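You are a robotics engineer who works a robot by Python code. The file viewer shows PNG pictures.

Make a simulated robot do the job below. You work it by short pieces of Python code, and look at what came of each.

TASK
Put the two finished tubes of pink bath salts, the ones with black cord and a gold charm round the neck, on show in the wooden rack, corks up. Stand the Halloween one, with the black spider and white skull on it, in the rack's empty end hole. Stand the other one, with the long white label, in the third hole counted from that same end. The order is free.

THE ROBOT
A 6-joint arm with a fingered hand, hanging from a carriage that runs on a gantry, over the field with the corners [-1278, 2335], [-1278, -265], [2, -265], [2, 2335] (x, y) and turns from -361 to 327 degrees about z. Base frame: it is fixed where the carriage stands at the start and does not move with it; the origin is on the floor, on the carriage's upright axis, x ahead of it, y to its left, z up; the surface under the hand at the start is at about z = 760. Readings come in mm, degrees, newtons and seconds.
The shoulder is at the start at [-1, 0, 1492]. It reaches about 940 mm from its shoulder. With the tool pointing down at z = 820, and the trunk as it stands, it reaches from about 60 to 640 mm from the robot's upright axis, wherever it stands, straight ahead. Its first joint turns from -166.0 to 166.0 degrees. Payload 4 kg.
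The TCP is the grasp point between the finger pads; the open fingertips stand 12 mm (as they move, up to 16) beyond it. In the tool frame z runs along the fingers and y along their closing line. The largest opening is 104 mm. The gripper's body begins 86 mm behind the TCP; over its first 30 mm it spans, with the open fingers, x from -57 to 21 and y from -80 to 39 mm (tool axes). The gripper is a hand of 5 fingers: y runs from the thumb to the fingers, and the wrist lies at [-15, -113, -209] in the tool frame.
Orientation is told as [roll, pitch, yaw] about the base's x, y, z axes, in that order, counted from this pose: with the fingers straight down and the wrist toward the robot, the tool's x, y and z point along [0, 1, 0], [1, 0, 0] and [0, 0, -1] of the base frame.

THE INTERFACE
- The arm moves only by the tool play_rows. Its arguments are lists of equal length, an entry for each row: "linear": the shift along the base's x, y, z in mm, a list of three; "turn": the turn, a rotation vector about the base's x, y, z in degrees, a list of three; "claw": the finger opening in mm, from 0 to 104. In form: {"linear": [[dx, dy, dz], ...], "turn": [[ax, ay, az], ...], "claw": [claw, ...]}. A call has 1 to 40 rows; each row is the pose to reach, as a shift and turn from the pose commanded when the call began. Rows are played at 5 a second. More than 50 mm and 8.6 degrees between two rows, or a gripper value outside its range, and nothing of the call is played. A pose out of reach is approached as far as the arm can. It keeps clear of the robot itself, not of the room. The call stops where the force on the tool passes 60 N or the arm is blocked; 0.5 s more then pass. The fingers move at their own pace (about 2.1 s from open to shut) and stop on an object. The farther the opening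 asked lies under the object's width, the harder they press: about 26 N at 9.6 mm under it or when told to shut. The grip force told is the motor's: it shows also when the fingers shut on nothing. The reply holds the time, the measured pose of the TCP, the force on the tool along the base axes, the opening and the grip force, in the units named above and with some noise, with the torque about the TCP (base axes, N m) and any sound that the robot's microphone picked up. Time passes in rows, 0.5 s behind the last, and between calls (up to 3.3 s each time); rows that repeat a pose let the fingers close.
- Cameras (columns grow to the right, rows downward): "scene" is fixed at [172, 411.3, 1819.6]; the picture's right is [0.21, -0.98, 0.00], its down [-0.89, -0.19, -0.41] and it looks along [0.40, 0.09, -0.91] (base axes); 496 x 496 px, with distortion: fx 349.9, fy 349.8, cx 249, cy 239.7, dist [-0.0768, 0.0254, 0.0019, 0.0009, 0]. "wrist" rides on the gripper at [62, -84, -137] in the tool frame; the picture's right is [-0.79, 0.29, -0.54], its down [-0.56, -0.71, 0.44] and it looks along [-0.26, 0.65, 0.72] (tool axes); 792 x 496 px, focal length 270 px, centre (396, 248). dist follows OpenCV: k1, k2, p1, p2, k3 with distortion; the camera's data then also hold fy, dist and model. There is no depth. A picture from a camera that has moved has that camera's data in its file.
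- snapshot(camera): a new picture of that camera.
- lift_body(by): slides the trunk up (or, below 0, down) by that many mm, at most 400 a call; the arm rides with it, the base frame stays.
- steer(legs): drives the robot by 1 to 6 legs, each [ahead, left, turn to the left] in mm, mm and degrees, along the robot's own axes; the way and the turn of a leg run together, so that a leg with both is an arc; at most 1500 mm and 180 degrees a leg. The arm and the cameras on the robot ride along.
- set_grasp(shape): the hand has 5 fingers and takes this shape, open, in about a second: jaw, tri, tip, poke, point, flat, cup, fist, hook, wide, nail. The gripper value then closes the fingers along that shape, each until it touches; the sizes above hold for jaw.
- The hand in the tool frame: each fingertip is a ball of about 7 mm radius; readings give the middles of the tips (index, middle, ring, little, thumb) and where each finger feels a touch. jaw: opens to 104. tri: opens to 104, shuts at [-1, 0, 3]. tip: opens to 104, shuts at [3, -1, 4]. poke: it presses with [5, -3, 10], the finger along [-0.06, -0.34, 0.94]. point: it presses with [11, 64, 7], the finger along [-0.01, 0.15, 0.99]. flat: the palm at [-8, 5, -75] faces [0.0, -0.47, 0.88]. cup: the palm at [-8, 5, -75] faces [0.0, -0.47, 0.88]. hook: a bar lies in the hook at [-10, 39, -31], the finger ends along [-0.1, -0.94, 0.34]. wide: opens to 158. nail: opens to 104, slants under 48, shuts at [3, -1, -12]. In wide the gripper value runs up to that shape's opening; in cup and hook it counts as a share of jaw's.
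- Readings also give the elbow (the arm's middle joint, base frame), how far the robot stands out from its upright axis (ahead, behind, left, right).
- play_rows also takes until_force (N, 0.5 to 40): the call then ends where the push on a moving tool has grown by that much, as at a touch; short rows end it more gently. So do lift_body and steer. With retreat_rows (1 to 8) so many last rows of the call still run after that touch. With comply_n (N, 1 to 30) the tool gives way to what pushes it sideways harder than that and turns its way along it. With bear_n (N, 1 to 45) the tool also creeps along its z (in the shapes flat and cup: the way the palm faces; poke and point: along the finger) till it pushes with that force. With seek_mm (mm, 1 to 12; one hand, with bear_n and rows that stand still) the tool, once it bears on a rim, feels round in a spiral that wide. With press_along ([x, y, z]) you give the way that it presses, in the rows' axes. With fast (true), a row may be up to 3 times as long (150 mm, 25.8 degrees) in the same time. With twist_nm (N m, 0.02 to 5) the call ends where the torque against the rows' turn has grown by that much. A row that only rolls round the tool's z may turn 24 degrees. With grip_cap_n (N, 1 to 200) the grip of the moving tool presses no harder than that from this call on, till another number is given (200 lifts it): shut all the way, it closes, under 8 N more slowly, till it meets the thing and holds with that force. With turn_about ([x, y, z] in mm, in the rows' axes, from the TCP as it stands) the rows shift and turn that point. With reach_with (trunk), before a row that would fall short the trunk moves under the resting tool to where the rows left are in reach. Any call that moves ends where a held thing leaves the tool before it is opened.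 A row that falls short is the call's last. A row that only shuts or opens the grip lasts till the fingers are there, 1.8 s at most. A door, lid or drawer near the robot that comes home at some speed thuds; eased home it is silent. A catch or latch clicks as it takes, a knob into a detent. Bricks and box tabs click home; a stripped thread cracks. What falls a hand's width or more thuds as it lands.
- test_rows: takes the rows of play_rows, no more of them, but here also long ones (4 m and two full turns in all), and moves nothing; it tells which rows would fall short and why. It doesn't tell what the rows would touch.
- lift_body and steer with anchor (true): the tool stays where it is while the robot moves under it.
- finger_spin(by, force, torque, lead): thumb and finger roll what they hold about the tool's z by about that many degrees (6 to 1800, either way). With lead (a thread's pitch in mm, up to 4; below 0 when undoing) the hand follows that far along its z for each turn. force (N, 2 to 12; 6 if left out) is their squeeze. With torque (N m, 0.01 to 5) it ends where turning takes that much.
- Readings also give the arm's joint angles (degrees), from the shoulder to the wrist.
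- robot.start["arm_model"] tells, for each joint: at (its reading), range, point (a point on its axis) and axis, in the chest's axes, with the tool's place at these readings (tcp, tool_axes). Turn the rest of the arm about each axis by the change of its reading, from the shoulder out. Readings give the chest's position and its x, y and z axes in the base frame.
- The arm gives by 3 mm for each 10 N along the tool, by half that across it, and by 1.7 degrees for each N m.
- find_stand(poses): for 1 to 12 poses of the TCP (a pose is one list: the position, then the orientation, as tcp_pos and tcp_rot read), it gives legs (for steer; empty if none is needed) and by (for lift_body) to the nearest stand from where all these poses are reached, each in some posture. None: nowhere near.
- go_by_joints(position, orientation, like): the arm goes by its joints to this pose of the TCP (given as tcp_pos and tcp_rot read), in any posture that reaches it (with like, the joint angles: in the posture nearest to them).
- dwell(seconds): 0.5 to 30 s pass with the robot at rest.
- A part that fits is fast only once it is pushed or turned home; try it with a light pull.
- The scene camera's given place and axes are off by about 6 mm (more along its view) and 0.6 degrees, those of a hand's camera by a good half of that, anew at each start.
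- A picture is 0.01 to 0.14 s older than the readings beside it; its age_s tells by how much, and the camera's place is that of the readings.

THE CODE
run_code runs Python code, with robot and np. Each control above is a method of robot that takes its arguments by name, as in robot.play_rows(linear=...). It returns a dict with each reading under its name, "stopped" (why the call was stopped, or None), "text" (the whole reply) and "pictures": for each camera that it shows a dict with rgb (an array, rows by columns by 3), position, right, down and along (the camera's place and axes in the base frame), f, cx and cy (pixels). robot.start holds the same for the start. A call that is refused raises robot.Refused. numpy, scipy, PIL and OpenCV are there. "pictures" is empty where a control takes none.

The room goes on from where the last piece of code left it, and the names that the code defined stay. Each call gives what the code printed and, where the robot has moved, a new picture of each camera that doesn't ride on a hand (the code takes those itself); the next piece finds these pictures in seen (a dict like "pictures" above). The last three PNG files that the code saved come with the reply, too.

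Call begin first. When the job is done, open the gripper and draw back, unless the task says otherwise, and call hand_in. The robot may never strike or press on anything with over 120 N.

Request:
begin()

```text
The code runs in /workdir/runs/start0.
time_s: 0.0
tcp_pos: [432.0, 211.1, 995.9]
tcp_rot: [0.0, 0.0, 0.0]
contact_force: [-0.6, 0.0, -0.3]
torque: [0.03, -0.01, -0.02]
finger_gap: 103.8
finger_force: 0.2
shape: jaw
fingertips: [[11.3, 57.3, 2.8], [-10.3, 59.0, 4.1], [-30.0, 59.4, -0.5], [-54.7, 55.3, -18.6], [0.1, -58.9, 1.8]]
joint angles: [-43.7, 12.1, 0.0, 102.4, 81.2, -65.1, -42.9]
elbow: [81.4, 81.2, 1131.6]
trunk travel left (down, up): [-522.0, 76.0]
robot x, y, heading: [-1.2, -0.4, -0.0]
stands out: [507.0, 100.0, 308.0, 100.0]
chest position: [-0.5, 0.4, 1492.0]
chest axes: [[1.0, 0.0, 0.0], [0.0, 1.0, 0.0], [0.0, 0.0, 1.0]]
at 0 s; pictures: scene
```

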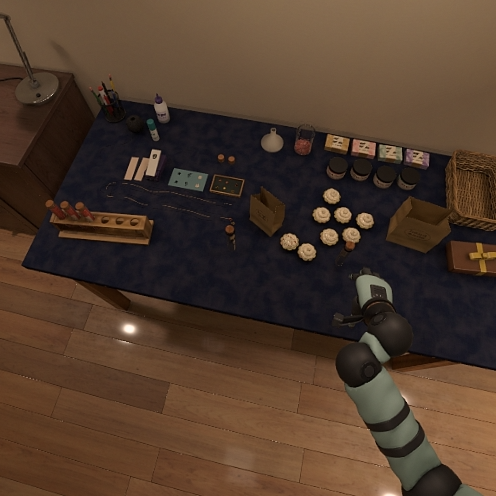

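```python
from PIL import Image
import cv2, json
print(robot.start.keys())
print(robot.start['arm_model'])
s=robot.start['pictures']['scene']
print({k:v for k,v in s.items() if k!='rgb'})
Image.fromarray(s['rgb']).resize((1488,1488),Image.LANCZOS).save('scene0.png')
w=robot.snapshot(camera='wrist')
print(w.keys())
p=w['pictures']['wrist']
print({k:v for k,v in p.items() if k!='rgb'})
Image.fromarray(p['rgb']).resize((1584,992),Image.LANCZOS).save('w0.png')
```

```text
dict_keys(['stopped', 'text', 'time_s', 'tcp_pos', 'tcp_rot', 'contact_force', 'torque', 'finger_gap', 'finger_force', 'shape', 'fingertips', 'joint angles', 'elbow', 'trunk travel left (down, up)', 'robot x, y, heading', 'stands out', 'chest position', 'chest axes', 'pictures', 'arm_model'])
{'at': [-43.73, 12.15, 0.0, 102.36, 81.2, -65.11, -42.93], 'range': [[-164.0, 164.0], [-66.0, 124.0], [0.0, 0.0], [2.0, 147.0], [-84.0, 84.0], [-115.0, 115.0], [-172.0, 172.0]], 'point': [[0.0, 0.0, 102.8], [0.0, 0.0, 0.0], [17.2, 16.4, -110.2], [83.7, 80.0, -359.6], [256.6, 245.5, -291.7], [317.9, 197.2, -286.7], [360.0, 197.2, -342.6]], 'axis': [[0.0, 0.0, -1.0], [0.6912, -0.7226, 0.0], [0.0, 0.0, 0.0], [0.6912, -0.7226, 0.0], [0.2998, 0.2868, -0.9099], [-0.544, -0.7321, -0.41], [0.6018, 0.0001, -0.7987]], 'slides': [False, False, False, False, False, False, False], 'tcp': [431.3, 212.2, -495.9], 'tool_axes': [[-0.0001, 1.0, 0.0001], [1.0, 0.0001, -0.0001], [-0.0001, 0.0001, -1.0]]}
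{'position': array([ 172. ,  411.3, 1819.6]), 'right': array([ 0.2088, -0.978 ,  0.    ]), 'down': array([-0.8912, -0.1903, -0.4117]), 'along': array([ 0.4026,  0.086 , -0.9113]), 'f': 349.9, 'cx': 249.0, 'cy': 239.7, 'fy': 349.8, 'dist': array([-0.0768,  0.0254,  0.0019,  0.0009,  0.    ]), 'model': 'radial', 'age_s': 0.107}
dict_keys(['stopped', 'text', 'taken', 'pictures'])
{'position': array([ 347.6,  272.8, 1133.1]), 'right': array([ 0.2887, -0.7886,  0.5431]), 'down': array([-0.7061, -0.5584, -0.4354]), 'along': array([ 0.6466, -0.2577, -0.718 ]), 'f': 269.7, 'cx': 396.0, 'cy': 248.0, 'age_s': 0.039}
at 0 s; pictures: scene0.png, w0.png
```

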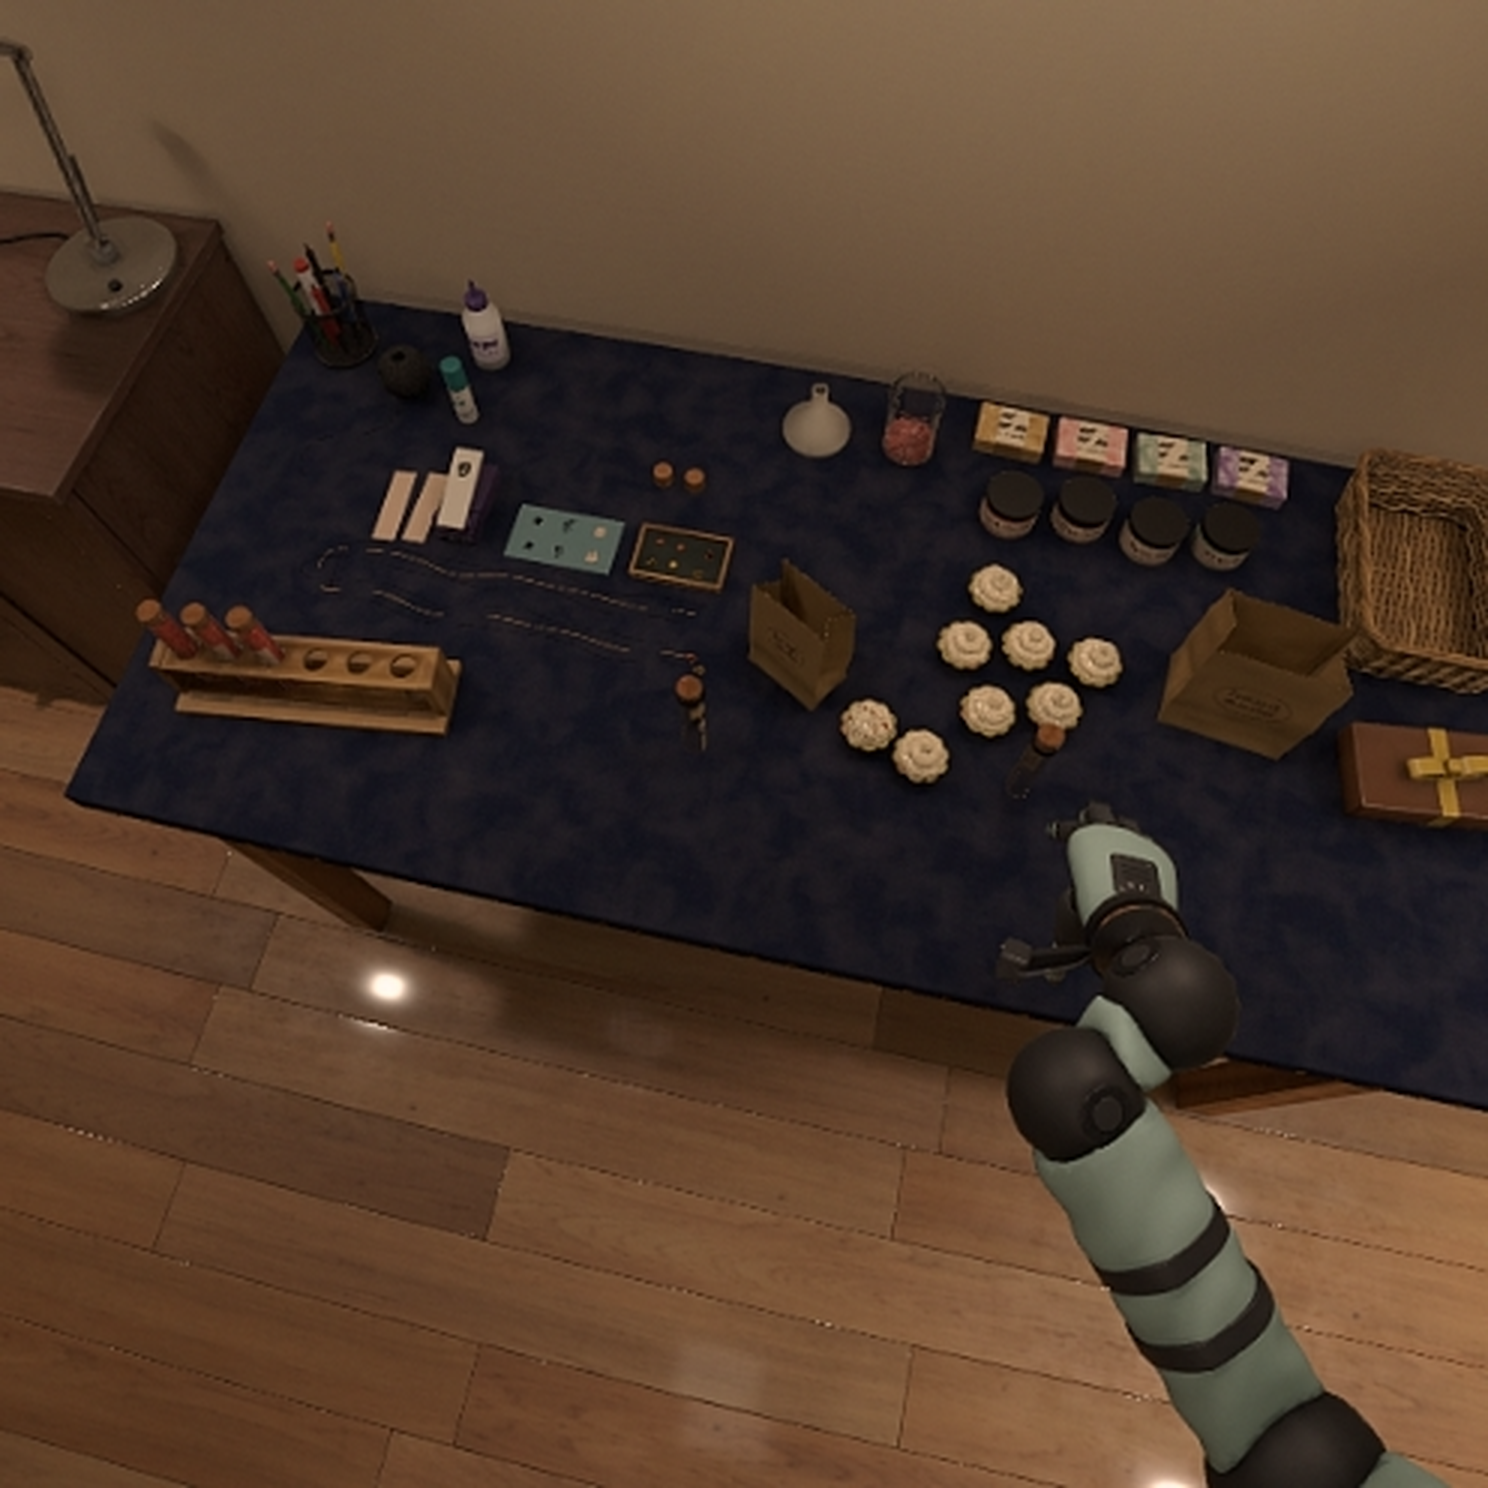

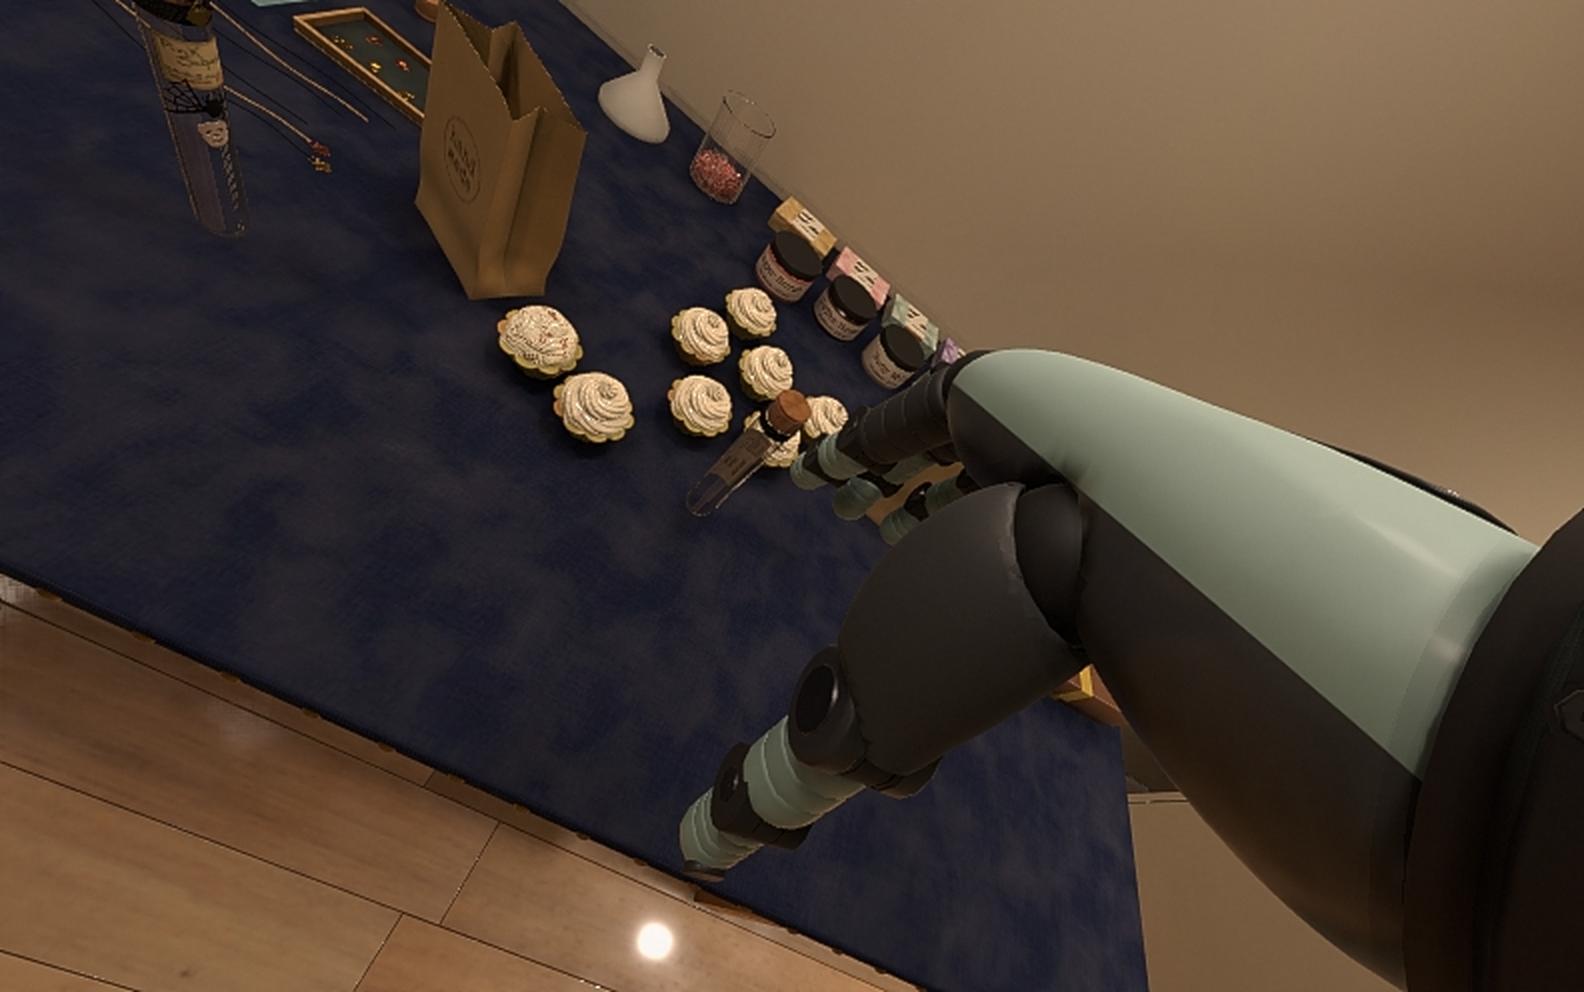

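```python
from scipy.spatial.transform import Rotation as Rot
def ray(p,u,v):
    if 'dist' in p:
        K=np.array([[p['f'],0,p['cx']],[0,p.get('fy',p['f']),p['cy']],[0,0,1]])
        x,y=cv2.undistortPoints(np.array([[[u,v]]],float),K,np.array(p['dist']))[0,0]
    else:
        x=(u-p['cx'])/p['f']; y=(v-p['cy'])/p['f']
    d=np.array(p['along'])+x*np.array(p['right'])+y*np.array(p['down'])
    return np.array(p['position']),d/np.linalg.norm(d)
def onz(p,u,v,z):
    o,d=ray(p,u,v); return o+d*(z-o[2])/d[2]
def proj(p,X):
    X=np.array(X,float)-p['position']
    c=np.array([X@p['right'],X@p['down'],X@p['along']])
    if 'dist' in p:
        K=np.array([[p['f'],0,p['cx']],[0,p.get('fy',p['f']),p['cy']],[0,0,1]])
        return cv2.projectPoints(c[None],np.zeros(3),np.zeros(3),K,np.array(p['dist']))[0][0,0]
    return np.array([p['cx']+p['f']*c[0]/c[2],p['cy']+p['f']*c[1]/c[2]])
def tri(obs):
    A=np.zeros((3,3));b=np.zeros(3);L=[]
    for p,u,v in obs:
        o,d=ray(p,u,v);M=np.eye(3)-np.outer(d,d);A+=M;b+=M@o;L.append((M,o))
    X=np.linalg.solve(A,b)
    return X,[round(float(np.linalg.norm(M@(X-o))),1) for M,o in L]
def crop(p,x0,y0,x1,y1,k,name,gain=1.0):
    im=Image.fromarray(np.clip((p['rgb']/255.)**(1/gain)*255,0,255).astype(np.uint8)).crop((x0,y0,x1,y1)).resize(((x1-x0)*k,(y1-y0)*k),Image.BICUBIC)
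    im.save(name)
S0=s;W0=p
print('tubeA top',tri([(S0,1049/3-.33,738/3-.33),(W0,790/2-.25,407/2-.25)]))
print('tubeA bot',tri([(S0,1018/3-.33,790/3-.33),(W0,700/2-.25,505/2-.25)]))
print('tubeH bot',onz(S0,697/3,745/3,760),onz(W0,228/2,225/2,760))
print('funnel top',tri([(S0,820/3-.33,388/3-.33),(W0,657/2-.25,48/2-.25)]))
for u,v in [(403,664),(360,662),(316,659)]:
    print(onz(S0,u/3,v/3,830))
for u,v in [(68,795),(1480,1108),(330,300),(1350,465)]:
    print(onz(S0,u/3,v/3,760))
crop(S0,30,170,260,270,6,'a.png',1.5)
crop(W0,40,0,200,130,7,'b.png',1.5)
crop(W0,320,170,440,280,8,'c.png',1.5)
```

```text
tubeA top (array([618.93379806, 213.89566879, 902.61455517]), [1.5, 1.5])
tubeA bot (array([625.71957184, 208.37220494, 745.67889808]), [2.2, 2.2])
tubeH bot [598.22254998 558.37443354 760.        ] [592.16302274 569.08268001 760.        ]
funnel top (array([1054.9652096 ,  514.92029725,  835.21965667]), [4.4, 4.4])
[595.85756546 878.25311201 830.        ]
[588.54619413 925.11063127 830.        ]
[582.10851379 973.92523497 830.        ]
[ 394.2679614  1226.92906046  760.        ]
[ 382.10211218 -278.2790669   760.        ]
[1147.05082316 1214.78097884  760.        ]
[1152.75321484 -170.06302957  760.        ]
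at 0 s; pictures: a.png, b.png, c.png
```

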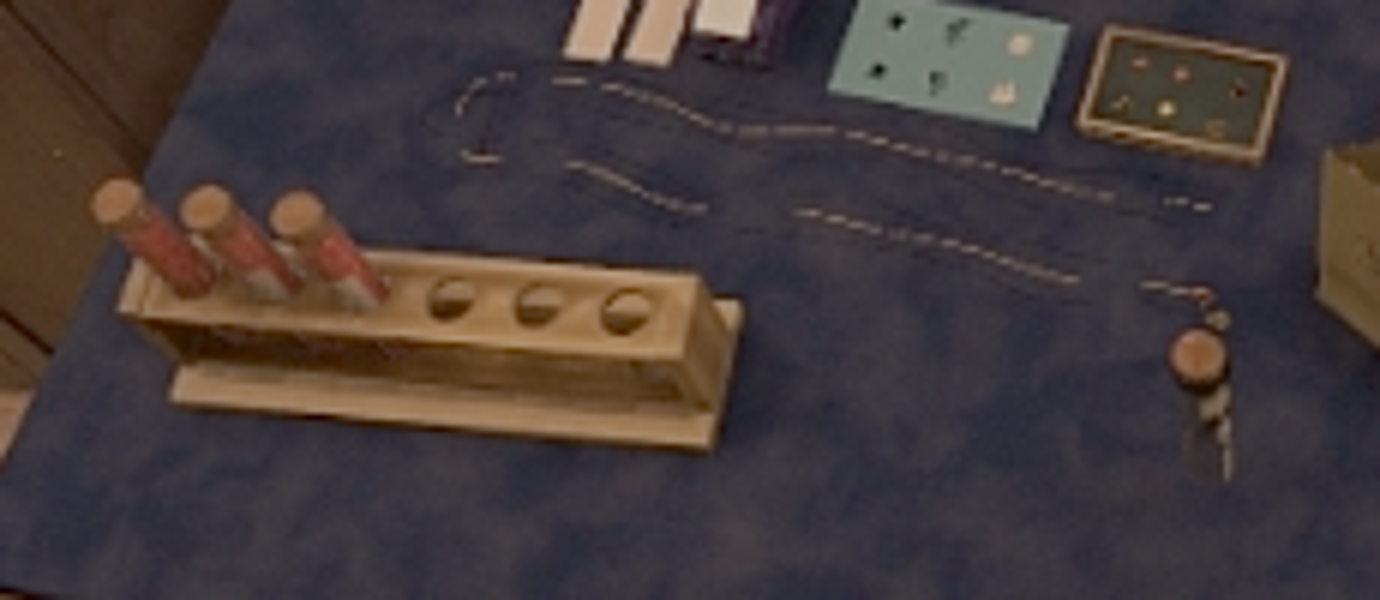

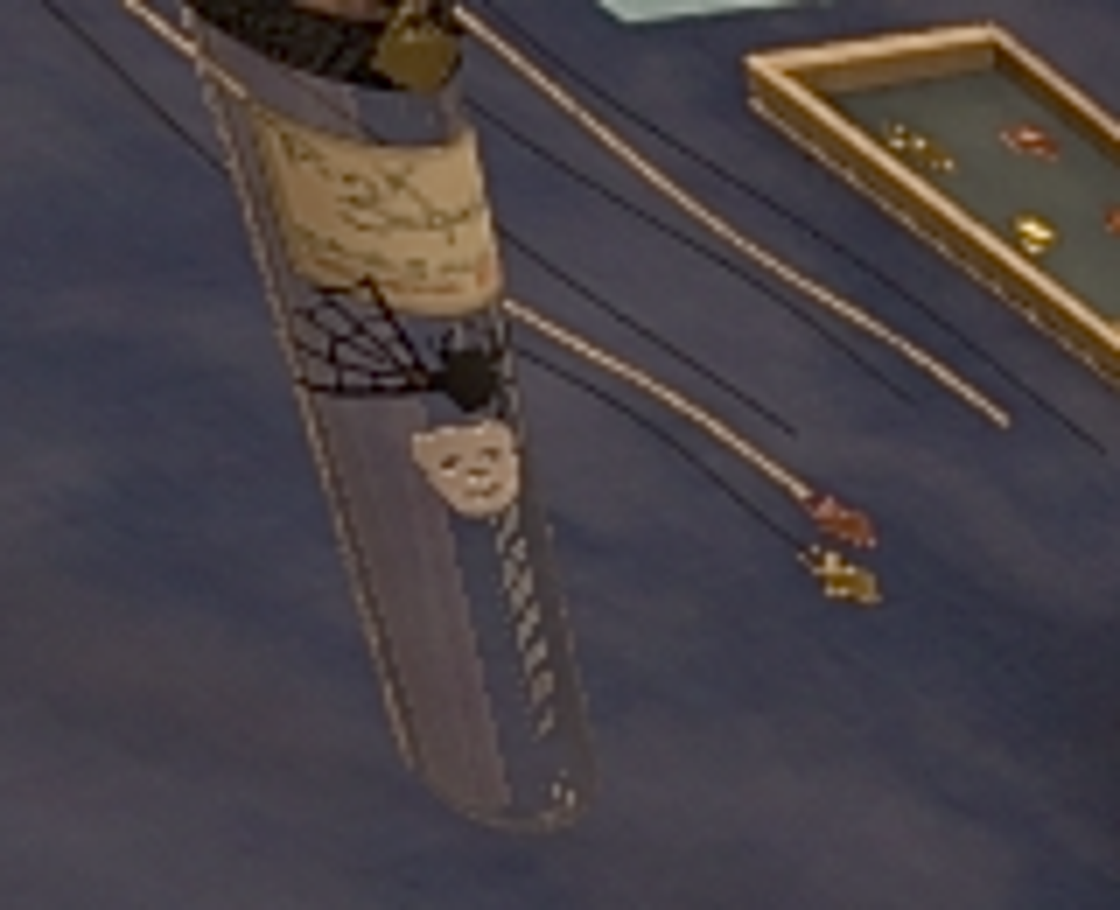

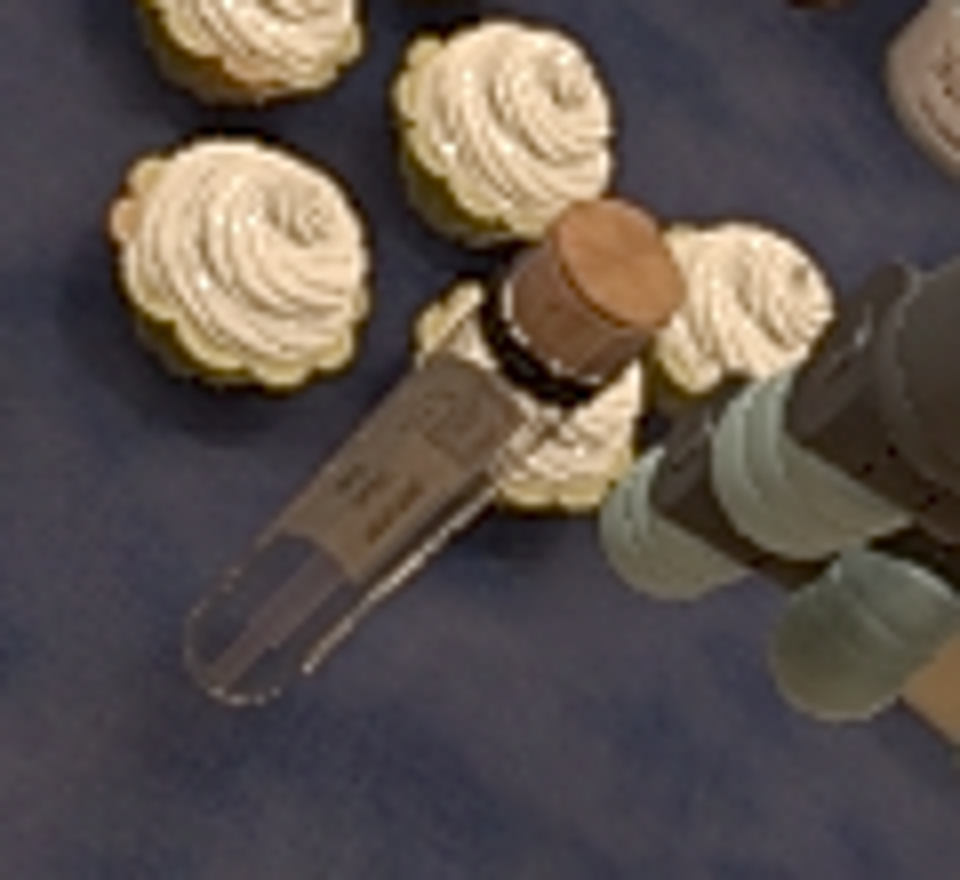

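```python
R0=np.array([[0,1,0],[1,0,0],[0,0,-1]],float).T
def Rof(rpy): return Rot.from_euler('xyz',rpy,degrees=True).as_matrix()@R0
def rpyof(R): return Rot.from_matrix(R@R0.T).as_euler('xyz',degrees=True)
st={'pos':np.array(robot.start['tcp_pos'],float),'R':Rof(robot.start['tcp_rot']),'claw':104,'last':robot.start}
def show(r):
    print('stopped',r['stopped'],'| pos',r['tcp_pos'],'rot',r['tcp_rot'],'F',r['contact_force'],'T',r['torque'],'gap',r['finger_gap'],'ff',r['finger_force'],'J',r['joint angles'])
def sync(r):
    st['pos']=np.array(r['tcp_pos'],float);st['R']=Rof(r['tcp_rot']);st['last']=r
def mkrows(pos,rpy=None,step=30,astep=6,claw=None,hold=0):
    pos=np.array(pos,float);R=st['R'] if rpy is None else Rof(rpy)
    d=pos-st['pos'];rv=Rot.from_matrix(R@st['R'].T).as_rotvec(degrees=True)
    n=int(max(1,np.ceil(np.linalg.norm(d)/step),np.ceil(np.linalg.norm(rv)/astep)))
    c=st['claw'] if claw is None else claw
    ts=[(i+1)/n for i in range(n)]+[1]*hold
    return dict(linear=[(d*t).tolist() for t in ts],turn=[(rv*t).tolist() for t in ts],claw=[c]*len(ts)),pos,R,c
def move(pos,rpy=None,step=30,astep=6,claw=None,hold=0,quiet=False,**kw):
    rows,pos,R,c=mkrows(pos,rpy,step,astep,claw,hold)
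    r=robot.play_rows(**rows,**kw)
    st['claw']=c;st['last']=r
    if r['stopped'] or np.linalg.norm(np.array(r['tcp_pos'])-pos)>5:
        print('!!',r['text']);sync(r)
    else:
        st['pos']=pos;st['R']=R
    if not quiet: show(r)
    return r
def test(pos,rpy=None):
    rows,_,_,_=mkrows(pos,rpy)
    return robot.test_rows(**rows)['text']
pics={}
def snap(name,k=2,gain=1.4,cam='wrist'):
    p=robot.snapshot(camera=cam)['pictures'][cam];p['tcp']=np.array(st['last']['tcp_pos']);p['rpy']=np.array(st['last']['tcp_rot']);pics[name]=p
    h,w=p['rgb'].shape[:2]
    crop(p,0,0,w,h,k,name+'.png',gain);return p
print(test([500,170,1020],[0,0,0]))
r=move([500,170,1020],[0,0,0],hold=2)
snap('w1')
print(r['text'])
```

```text
every row is in reach
fingertips at the last pose, as now bent (base frame): [[556.0, 182.0, 1017.0], [557.0, 161.0, 1016.0], [557.0, 140.0, 1020.0], [553.0, 116.0, 1038.0], [439.0, 171.0, 1018.0]]
stopped None | pos [497.7, 170.5, 1020.0] rot [0.0, 0.0, 0.0] F [-0.5, -0.1, 0.0] T [0.02, 0.01, -0.01] gap 103.8 ff 0.1 J [-32.3, 17.3, 0.0, 98.4, 70.9, -70.2, -43.0]
time_s: 1.3
tcp_pos: [497.7, 170.5, 1020.0]
tcp_rot: [0.0, 0.0, 0.0]
contact_force: [-0.5, -0.1, 0.0]
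mean force: [0.6, 0.02, 0.13]
torque: [0.02, 0.01, -0.01]
finger_gap: 103.8
finger_force: 0.1
shape: jaw
fingertips: [[11.3, 57.3, 2.8], [-10.3, 59.0, 4.1], [-30.0, 59.4, -0.5], [-54.7, 55.3, -18.6], [0.1, -58.9, 1.8]]
joint angles: [-32.3, 17.3, 0.0, 98.4, 70.9, -70.2, -43.0]
elbow: [123.2, 81.1, 1142.6]
joints allow a turn about the tool's z of: [10.0, 0.0]
trunk travel left (down, up): [-522.0, 76.0]
robot x, y, heading: [-1.2, -0.4, -0.0]
stands out: [574.0, 98.0, 267.0, 98.0]
chest position: [-0.4, 0.4, 1492.0]
chest axes: [[1.0, 0.0, 0.0], [0.0, 1.0, 0.0], [0.0, 0.0, 1.0]]
at 1 s; pictures: scene, w1.png
```

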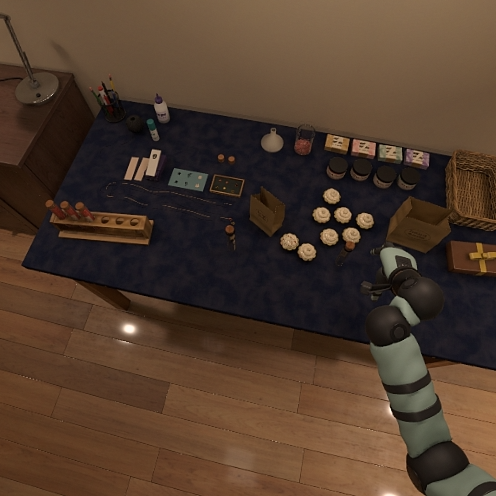

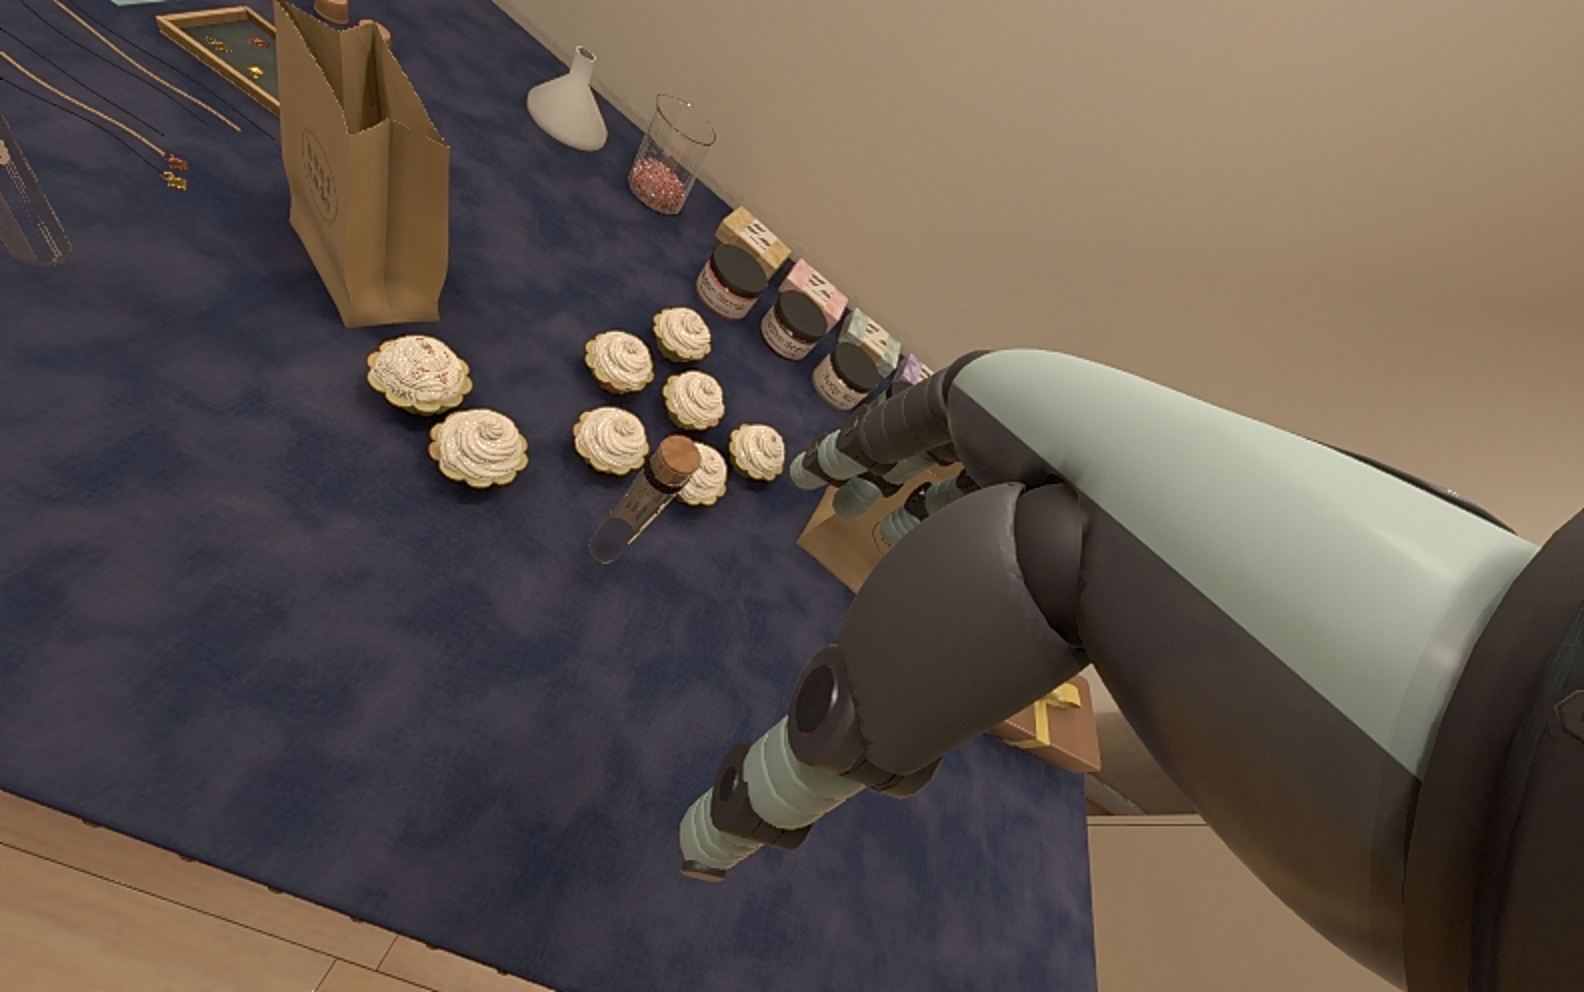

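```python
from scipy.optimize import least_squares
AM=robot.start['arm_model']
idx=[0,1,3,4,5,6]
q0=np.array(AM['at']);PT=np.array(AM['point']);AX=np.array(AM['axis']);RG=np.array(AM['range'])
def fk(q,allp=False):
    R=np.eye(3);t=np.zeros(3);pts=[]
    for i in idx:
        pts.append(R@PT[i]+t)
        Ri=Rot.from_rotvec(AX[i]/np.linalg.norm(AX[i])*np.radians(q[i]-q0[i])).as_matrix()
        ti=PT[i]-Ri@PT[i]
        t=R@ti+t;R=R@Ri
    p=R@np.array(AM['tcp'])+t;Rt=R@np.array(AM['tool_axes']).T
    return (p,Rt,np.array(pts)) if allp else (p,Rt)
def ik(pos,rpy,chest,qi=None,head=0):
    qi=np.array(st['last']['joint angles'] if qi is None else qi,float)
    H=Rot.from_euler('z',head,degrees=True).as_matrix()
    pt=H.T@(np.array(pos)-np.array(chest));Rt=H.T@Rof(rpy)
    def f(x):
        q=np.zeros(7);q[idx]=x;p,R=fk(q)
        return np.r_[p-pt,5*Rot.from_matrix(R@Rt.T).as_rotvec(degrees=True)]
    s=least_squares(f,np.clip(qi[idx],RG[idx,0]+.1,RG[idx,1]-.1),bounds=(RG[idx,0],RG[idx,1]))
    q=np.zeros(7);q[idx]=s.x
    return q.round(1),round(float(np.linalg.norm(s.fun)),1)
print(fk(st['last']['joint angles'])[0]+st['last']['chest position'])
np.set_printoptions(suppress=True,precision=1,linewidth=160)
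for cz in [1492,1400]:
  for dy in [-200,-100,0,100,200,300]:
    for z in [880,1020]:
        q,e=ik([610,dy,z],[0,0,0],[0,0,cz]);print(cz,dy,z,q,e, (fk(q,True)[2][2:]+[0,0,cz]).round(0).tolist())
```

```text
[ 497.4184414   171.43708164 1018.83810855]
1492 -200 880 [ 26.3  33.4   0.   43.3 -20.6 -40.8  -7.7] 0.0 [[214.0, -106.0, 1199.0], [420.0, -208.0, 1106.0], [496.0, -215.0, 1089.0], [539.0, -215.0, 1033.0]]
1492 -200 1020 [ 28.9  32.5   0.   70.8 -41.6 -64.   14.8] 0.0 [[204.0, -113.0, 1195.0], [422.0, -233.0, 1215.0], [497.0, -215.0, 1229.0], [539.0, -215.0, 1173.0]]
1492 -100 880 [ 15.   25.4   0.   57.1 -12.9 -45.7  -2.8] 0.0 [[188.0, -51.0, 1169.0], [419.0, -112.0, 1099.0], [497.0, -115.0, 1089.0], [539.0, -115.0, 1033.0]]
1492 -100 1020 [ 17.5  25.9   0.   81.6 -30.6 -69.2  14.8] 0.0 [[189.0, -60.0, 1170.0], [423.0, -133.0, 1208.0], [496.0, -115.0, 1229.0], [538.0, -115.0, 1173.0]]
1492 0 880 [  2.   22.4   0.   61.9  -1.8 -47.3  -0.3] 0.0 [[178.0, -6.0, 1159.0], [419.0, -15.0, 1097.0], [496.0, -15.0, 1089.0], [539.0, -15.0, 1033.0]]
1492 0 1020 [  2.5  22.5   0.   86.6  -4.9 -72.    2.6] 0.0 [[178.0, -8.0, 1159.0], [423.0, -18.0, 1204.0], [497.0, -15.0, 1230.0], [539.0, -15.0, 1174.0]]
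1492 100 880 [-11.2  24.    0.   59.4   9.8 -46.5   1.9] 0.0 [[184.0, 36.0, 1164.0], [419.0, 83.0, 1098.0], [497.0, 85.0, 1089.0], [539.0, 85.0, 1034.0]]
1492 100 1020 [-13.4  24.5   0.   83.8  24.5 -70.4 -12.5] 0.0 [[185.0, 44.0, 1165.0], [423.0, 101.0, 1207.0], [497.0, 85.0, 1229.0], [539.0, 85.0, 1174.0]]
1492 200 880 [-23.2  30.3   0.   48.8  18.8 -42.8   5.8] 0.0 [[204.0, 87.0, 1186.0], [420.0, 180.0, 1103.0], [496.0, 185.0, 1089.0], [538.0, 185.0, 1033.0]]
1492 200 1020 [-25.8  30.3   0.   74.7  39.6 -65.7 -15.9] 0.0 [[200.0, 97.0, 1186.0], [423.0, 204.0, 1214.0], [497.0, 185.0, 1229.0], [539.0, 185.0, 1174.0]]
1492 300 880 [-32.7  49.5   0.   11.5  21.3 -26.9  17.1] 0.7 [[261.0, 168.0, 1276.0], [427.0, 274.0, 1124.0], [496.0, 285.0, 1089.0], [538.0, 285.0, 1033.0]]
1492 300 1020 [-35.2  38.8   0.   59.5  43.1 -59.5  -9.4] 0.0 [[216.0, 153.0, 1223.0], [420.0, 296.0, 1221.0], [497.0, 285.0, 1229.0], [539.0, 285.0, 1173.0]]
1400 -200 880 [ 27.8  30.8   0.   64.7 -31.7 -57.8   4.8] 0.0 [[199.0, -105.0, 1096.0], [419.0, -221.0, 1083.0], [496.0, -215.0, 1089.0], [538.0, -215.0, 1033.0]]
1400 -200 1020 [ 13.8  43.3   0.   80.   84.  -96.3 -95.7] 42.1 [[277.0, -68.0, 1152.0], [497.0, -122.0, 1256.0], [485.0, -199.0, 1260.0], [523.0, -201.0, 1202.0]]
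1400 -100 880 [ 16.2  24.2   0.   75.5 -21.1 -62.2   5.8] 0.0 [[181.0, -53.0, 1072.0], [420.0, -122.0, 1077.0], [497.0, -115.0, 1089.0], [539.0, -115.0, 1033.0]]
1400 -100 1020 [  3.6  35.9   0.   88.9  65.5 -90.2 -68.6] 21.8 [[250.0, -16.0, 1117.0], [473.0, -30.0, 1227.0], [495.0, -102.0, 1246.0], [535.0, -105.0, 1188.0]]
1400 0 880 [  2.2  21.3   0.   79.8  -3.  -64.1   1. ] 0.0 [[171.0, -7.0, 1063.0], [420.0, -16.0, 1074.0], [496.0, -15.0, 1089.0], [539.0, -15.0, 1033.0]]
1400 0 1020 [ -3.5  29.1   0.   94.5  34.7 -85.9 -31.8] 1.1 [[215.0, 13.0, 1090.0], [440.0, 27.0, 1195.0], [497.0, -14.0, 1230.0], [539.0, -14.0, 1174.0]]
1400 100 880 [-12.2  22.9   0.   77.5  16.3 -63.1  -4.8] 0.0 [[177.0, 38.0, 1068.0], [420.0, 91.0, 1076.0], [497.0, 85.0, 1089.0], [539.0, 85.0, 1033.0]]
1400 100 1020 [-18.3  35.9   0.   86.3  73.  -78.6 -58. ] 0.0 [[238.0, 79.0, 1117.0], [455.0, 150.0, 1217.0], [497.0, 85.0, 1229.0], [539.0, 85.0, 1173.0]]
1400 200 880 [-24.6  28.5   0.   68.6  29.4 -59.3  -5.8] 0.0 [[193.0, 88.0, 1088.0], [419.0, 192.0, 1081.0], [497.0, 185.0, 1089.0], [539.0, 185.0, 1033.0]]
1400 200 1020 [-28.5  39.8   0.   78.3  72.7 -72.5 -48.4] 0.0 [[237.0, 129.0, 1135.0], [443.0, 241.0, 1218.0], [497.0, 185.0, 1229.0], [539.0, 185.0, 1173.0]]
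1400 300 880 [-34.3  37.9   0.   52.2  34.3 -53.1  -0.1] 0.0 [[215.0, 147.0, 1126.0], [418.0, 285.0, 1089.0], [497.0, 285.0, 1089.0], [539.0, 286.0, 1034.0]]
1400 300 1020 [-37.   45.7   0.   65.3  66.  -66.6 -33. ] 0.0 [[236.0, 178.0, 1164.0], [430.0, 324.0, 1217.0], [497.0, 285.0, 1229.0], [539.0, 285.0, 1173.0]]
at 1 s; pictures: none, as the robot has not moved
```

```python
print(test([640,-120,1060],[0,0,0]))
r=move([560,0,1060],[0,0,0])
r=move([680,-110,1060],[0,0,0],hold=2)
snap('w2')
```

```text
every row is in reach
fingertips at the last pose, as now bent (base frame): [[696.0, -108.0, 1057.0], [697.0, -129.0, 1056.0], [697.0, -150.0, 1060.0], [693.0, -174.0, 1078.0], [579.0, -119.0, 1058.0]]
stopped None | pos [559.4, 1.1, 1057.9] rot [-0.1, 0.0, -0.2] F [0.0, 0.3, -0.6] T [0.02, 0.01, 0.01] gap 103.5 ff 0.1 J [5.3, 17.6, 0.0, 101.4, -20.8, -81.6, 16.4]
stopped None | pos [677.7, -108.0, 1059.8] rot [0.0, 0.0, 0.0] F [-0.7, -1.0, -0.6] T [-0.03, -0.02, -0.01] gap 103.5 ff 0.1 J [15.6, 38.3, 0.0, 67.1, -25.1, -67.6, 10.9]
at 6 s; pictures: scene, w2.png
```

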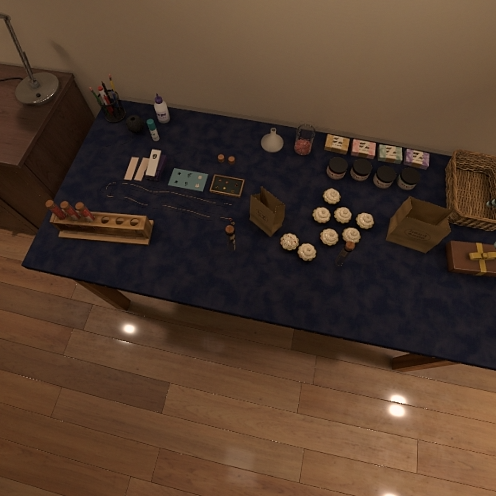

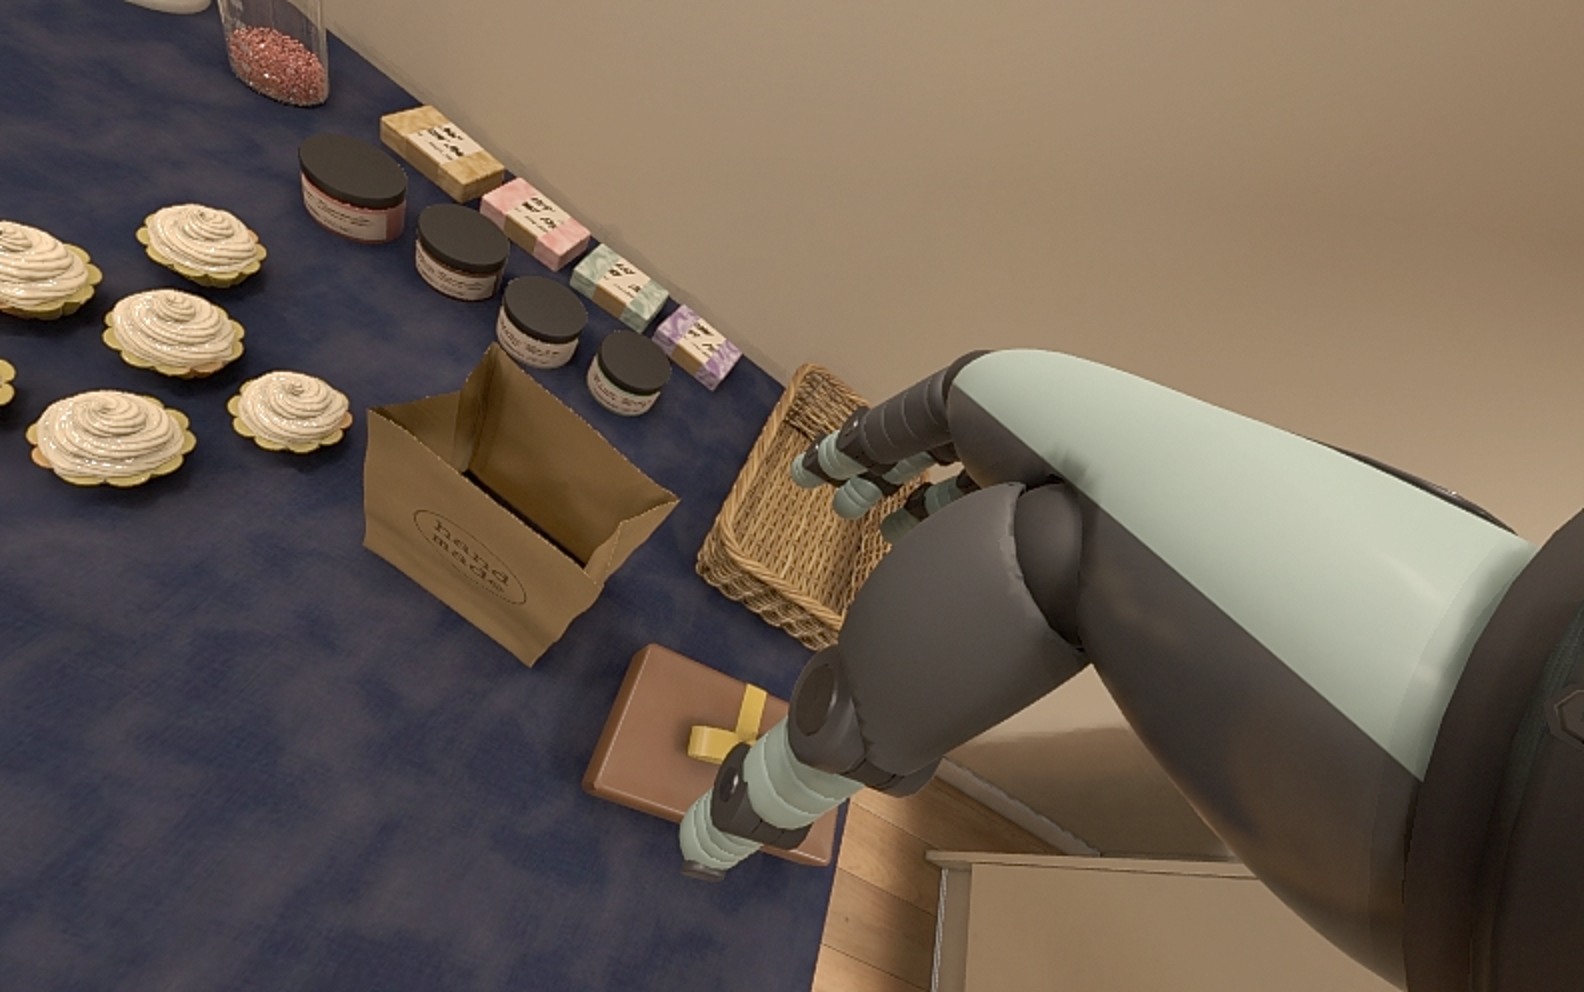

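```python
def steer(left,ahead=0):
    r=robot.steer(legs=[[ahead,left,0]]);sync(r);show(r);print(r['robot x, y, heading'],r['chest position']);return r
r=move([540,0,1020],[0,0,0])
steer(480)
r=move([540,480,980],[0,0,0],hold=2)
snap('w3')
r=move([540,480,1020],[0,0,0])
steer(380)
r=move([560,860,1000],[0,0,0],hold=2)
snap('w4')
```

```text
stopped None | pos [537.6, 0.5, 1020.3] rot [0.0, -0.1, 0.0] F [0.0, 0.7, -0.8] T [-0.01, 0.03, 0.01] gap 103.5 ff 0.1 J [3.8, 11.9, 0.0, 102.2, -10.2, -76.8, 6.9]
stopped None | pos [537.1, 475.7, 1019.6] rot [0.0, 0.0, 0.0] F [-0.2, -0.5, -0.2] T [0.01, 0.04, 0.01] gap 103.5 ff 0.1 J [3.7, 11.9, 0.0, 102.1, -9.8, -76.9, 6.6]
[-1.9, 475.6, -0.2] [-0.4, 474.6, 1491.5]
stopped None | pos [541.1, 479.0, 980.5] rot [0.0, 0.0, 0.0] F [0.2, -0.1, 0.4] T [-0.02, -0.01, -0.02] gap 103.5 ff 0.0 J [2.1, 11.0, 0.0, 96.3, -3.9, -70.3, 1.9]
stopped None | pos [540.1, 479.8, 1019.8] rot [0.0, -0.1, 0.0] F [0.0, 0.2, 0.4] T [0.03, 0.01, -0.02] gap 103.5 ff 0.0 J [2.3, 12.3, 0.0, 101.5, -6.0, -76.7, 4.0]
stopped None | pos [539.8, 863.6, 1019.4] rot [0.0, 0.0, 0.1] F [0.2, 0.1, -0.2] T [-0.01, -0.03, -0.03] gap 103.5 ff 0.1 J [2.3, 12.3, 0.0, 101.5, -6.1, -76.7, 4.1]
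[0.3, 853.0, 0.2] [-1.2, 857.4, 1491.9]
stopped None | pos [561.2, 859.3, 1001.1] rot [0.0, 0.1, 0.1] F [0.2, -0.6, 0.0] T [0.0, 0.02, -0.01] gap 103.5 ff 0.0 J [2.6, 14.6, 0.0, 94.7, -5.1, -72.3, 2.8]
at 16 s; pictures: scene, w3.png, w4.png
```

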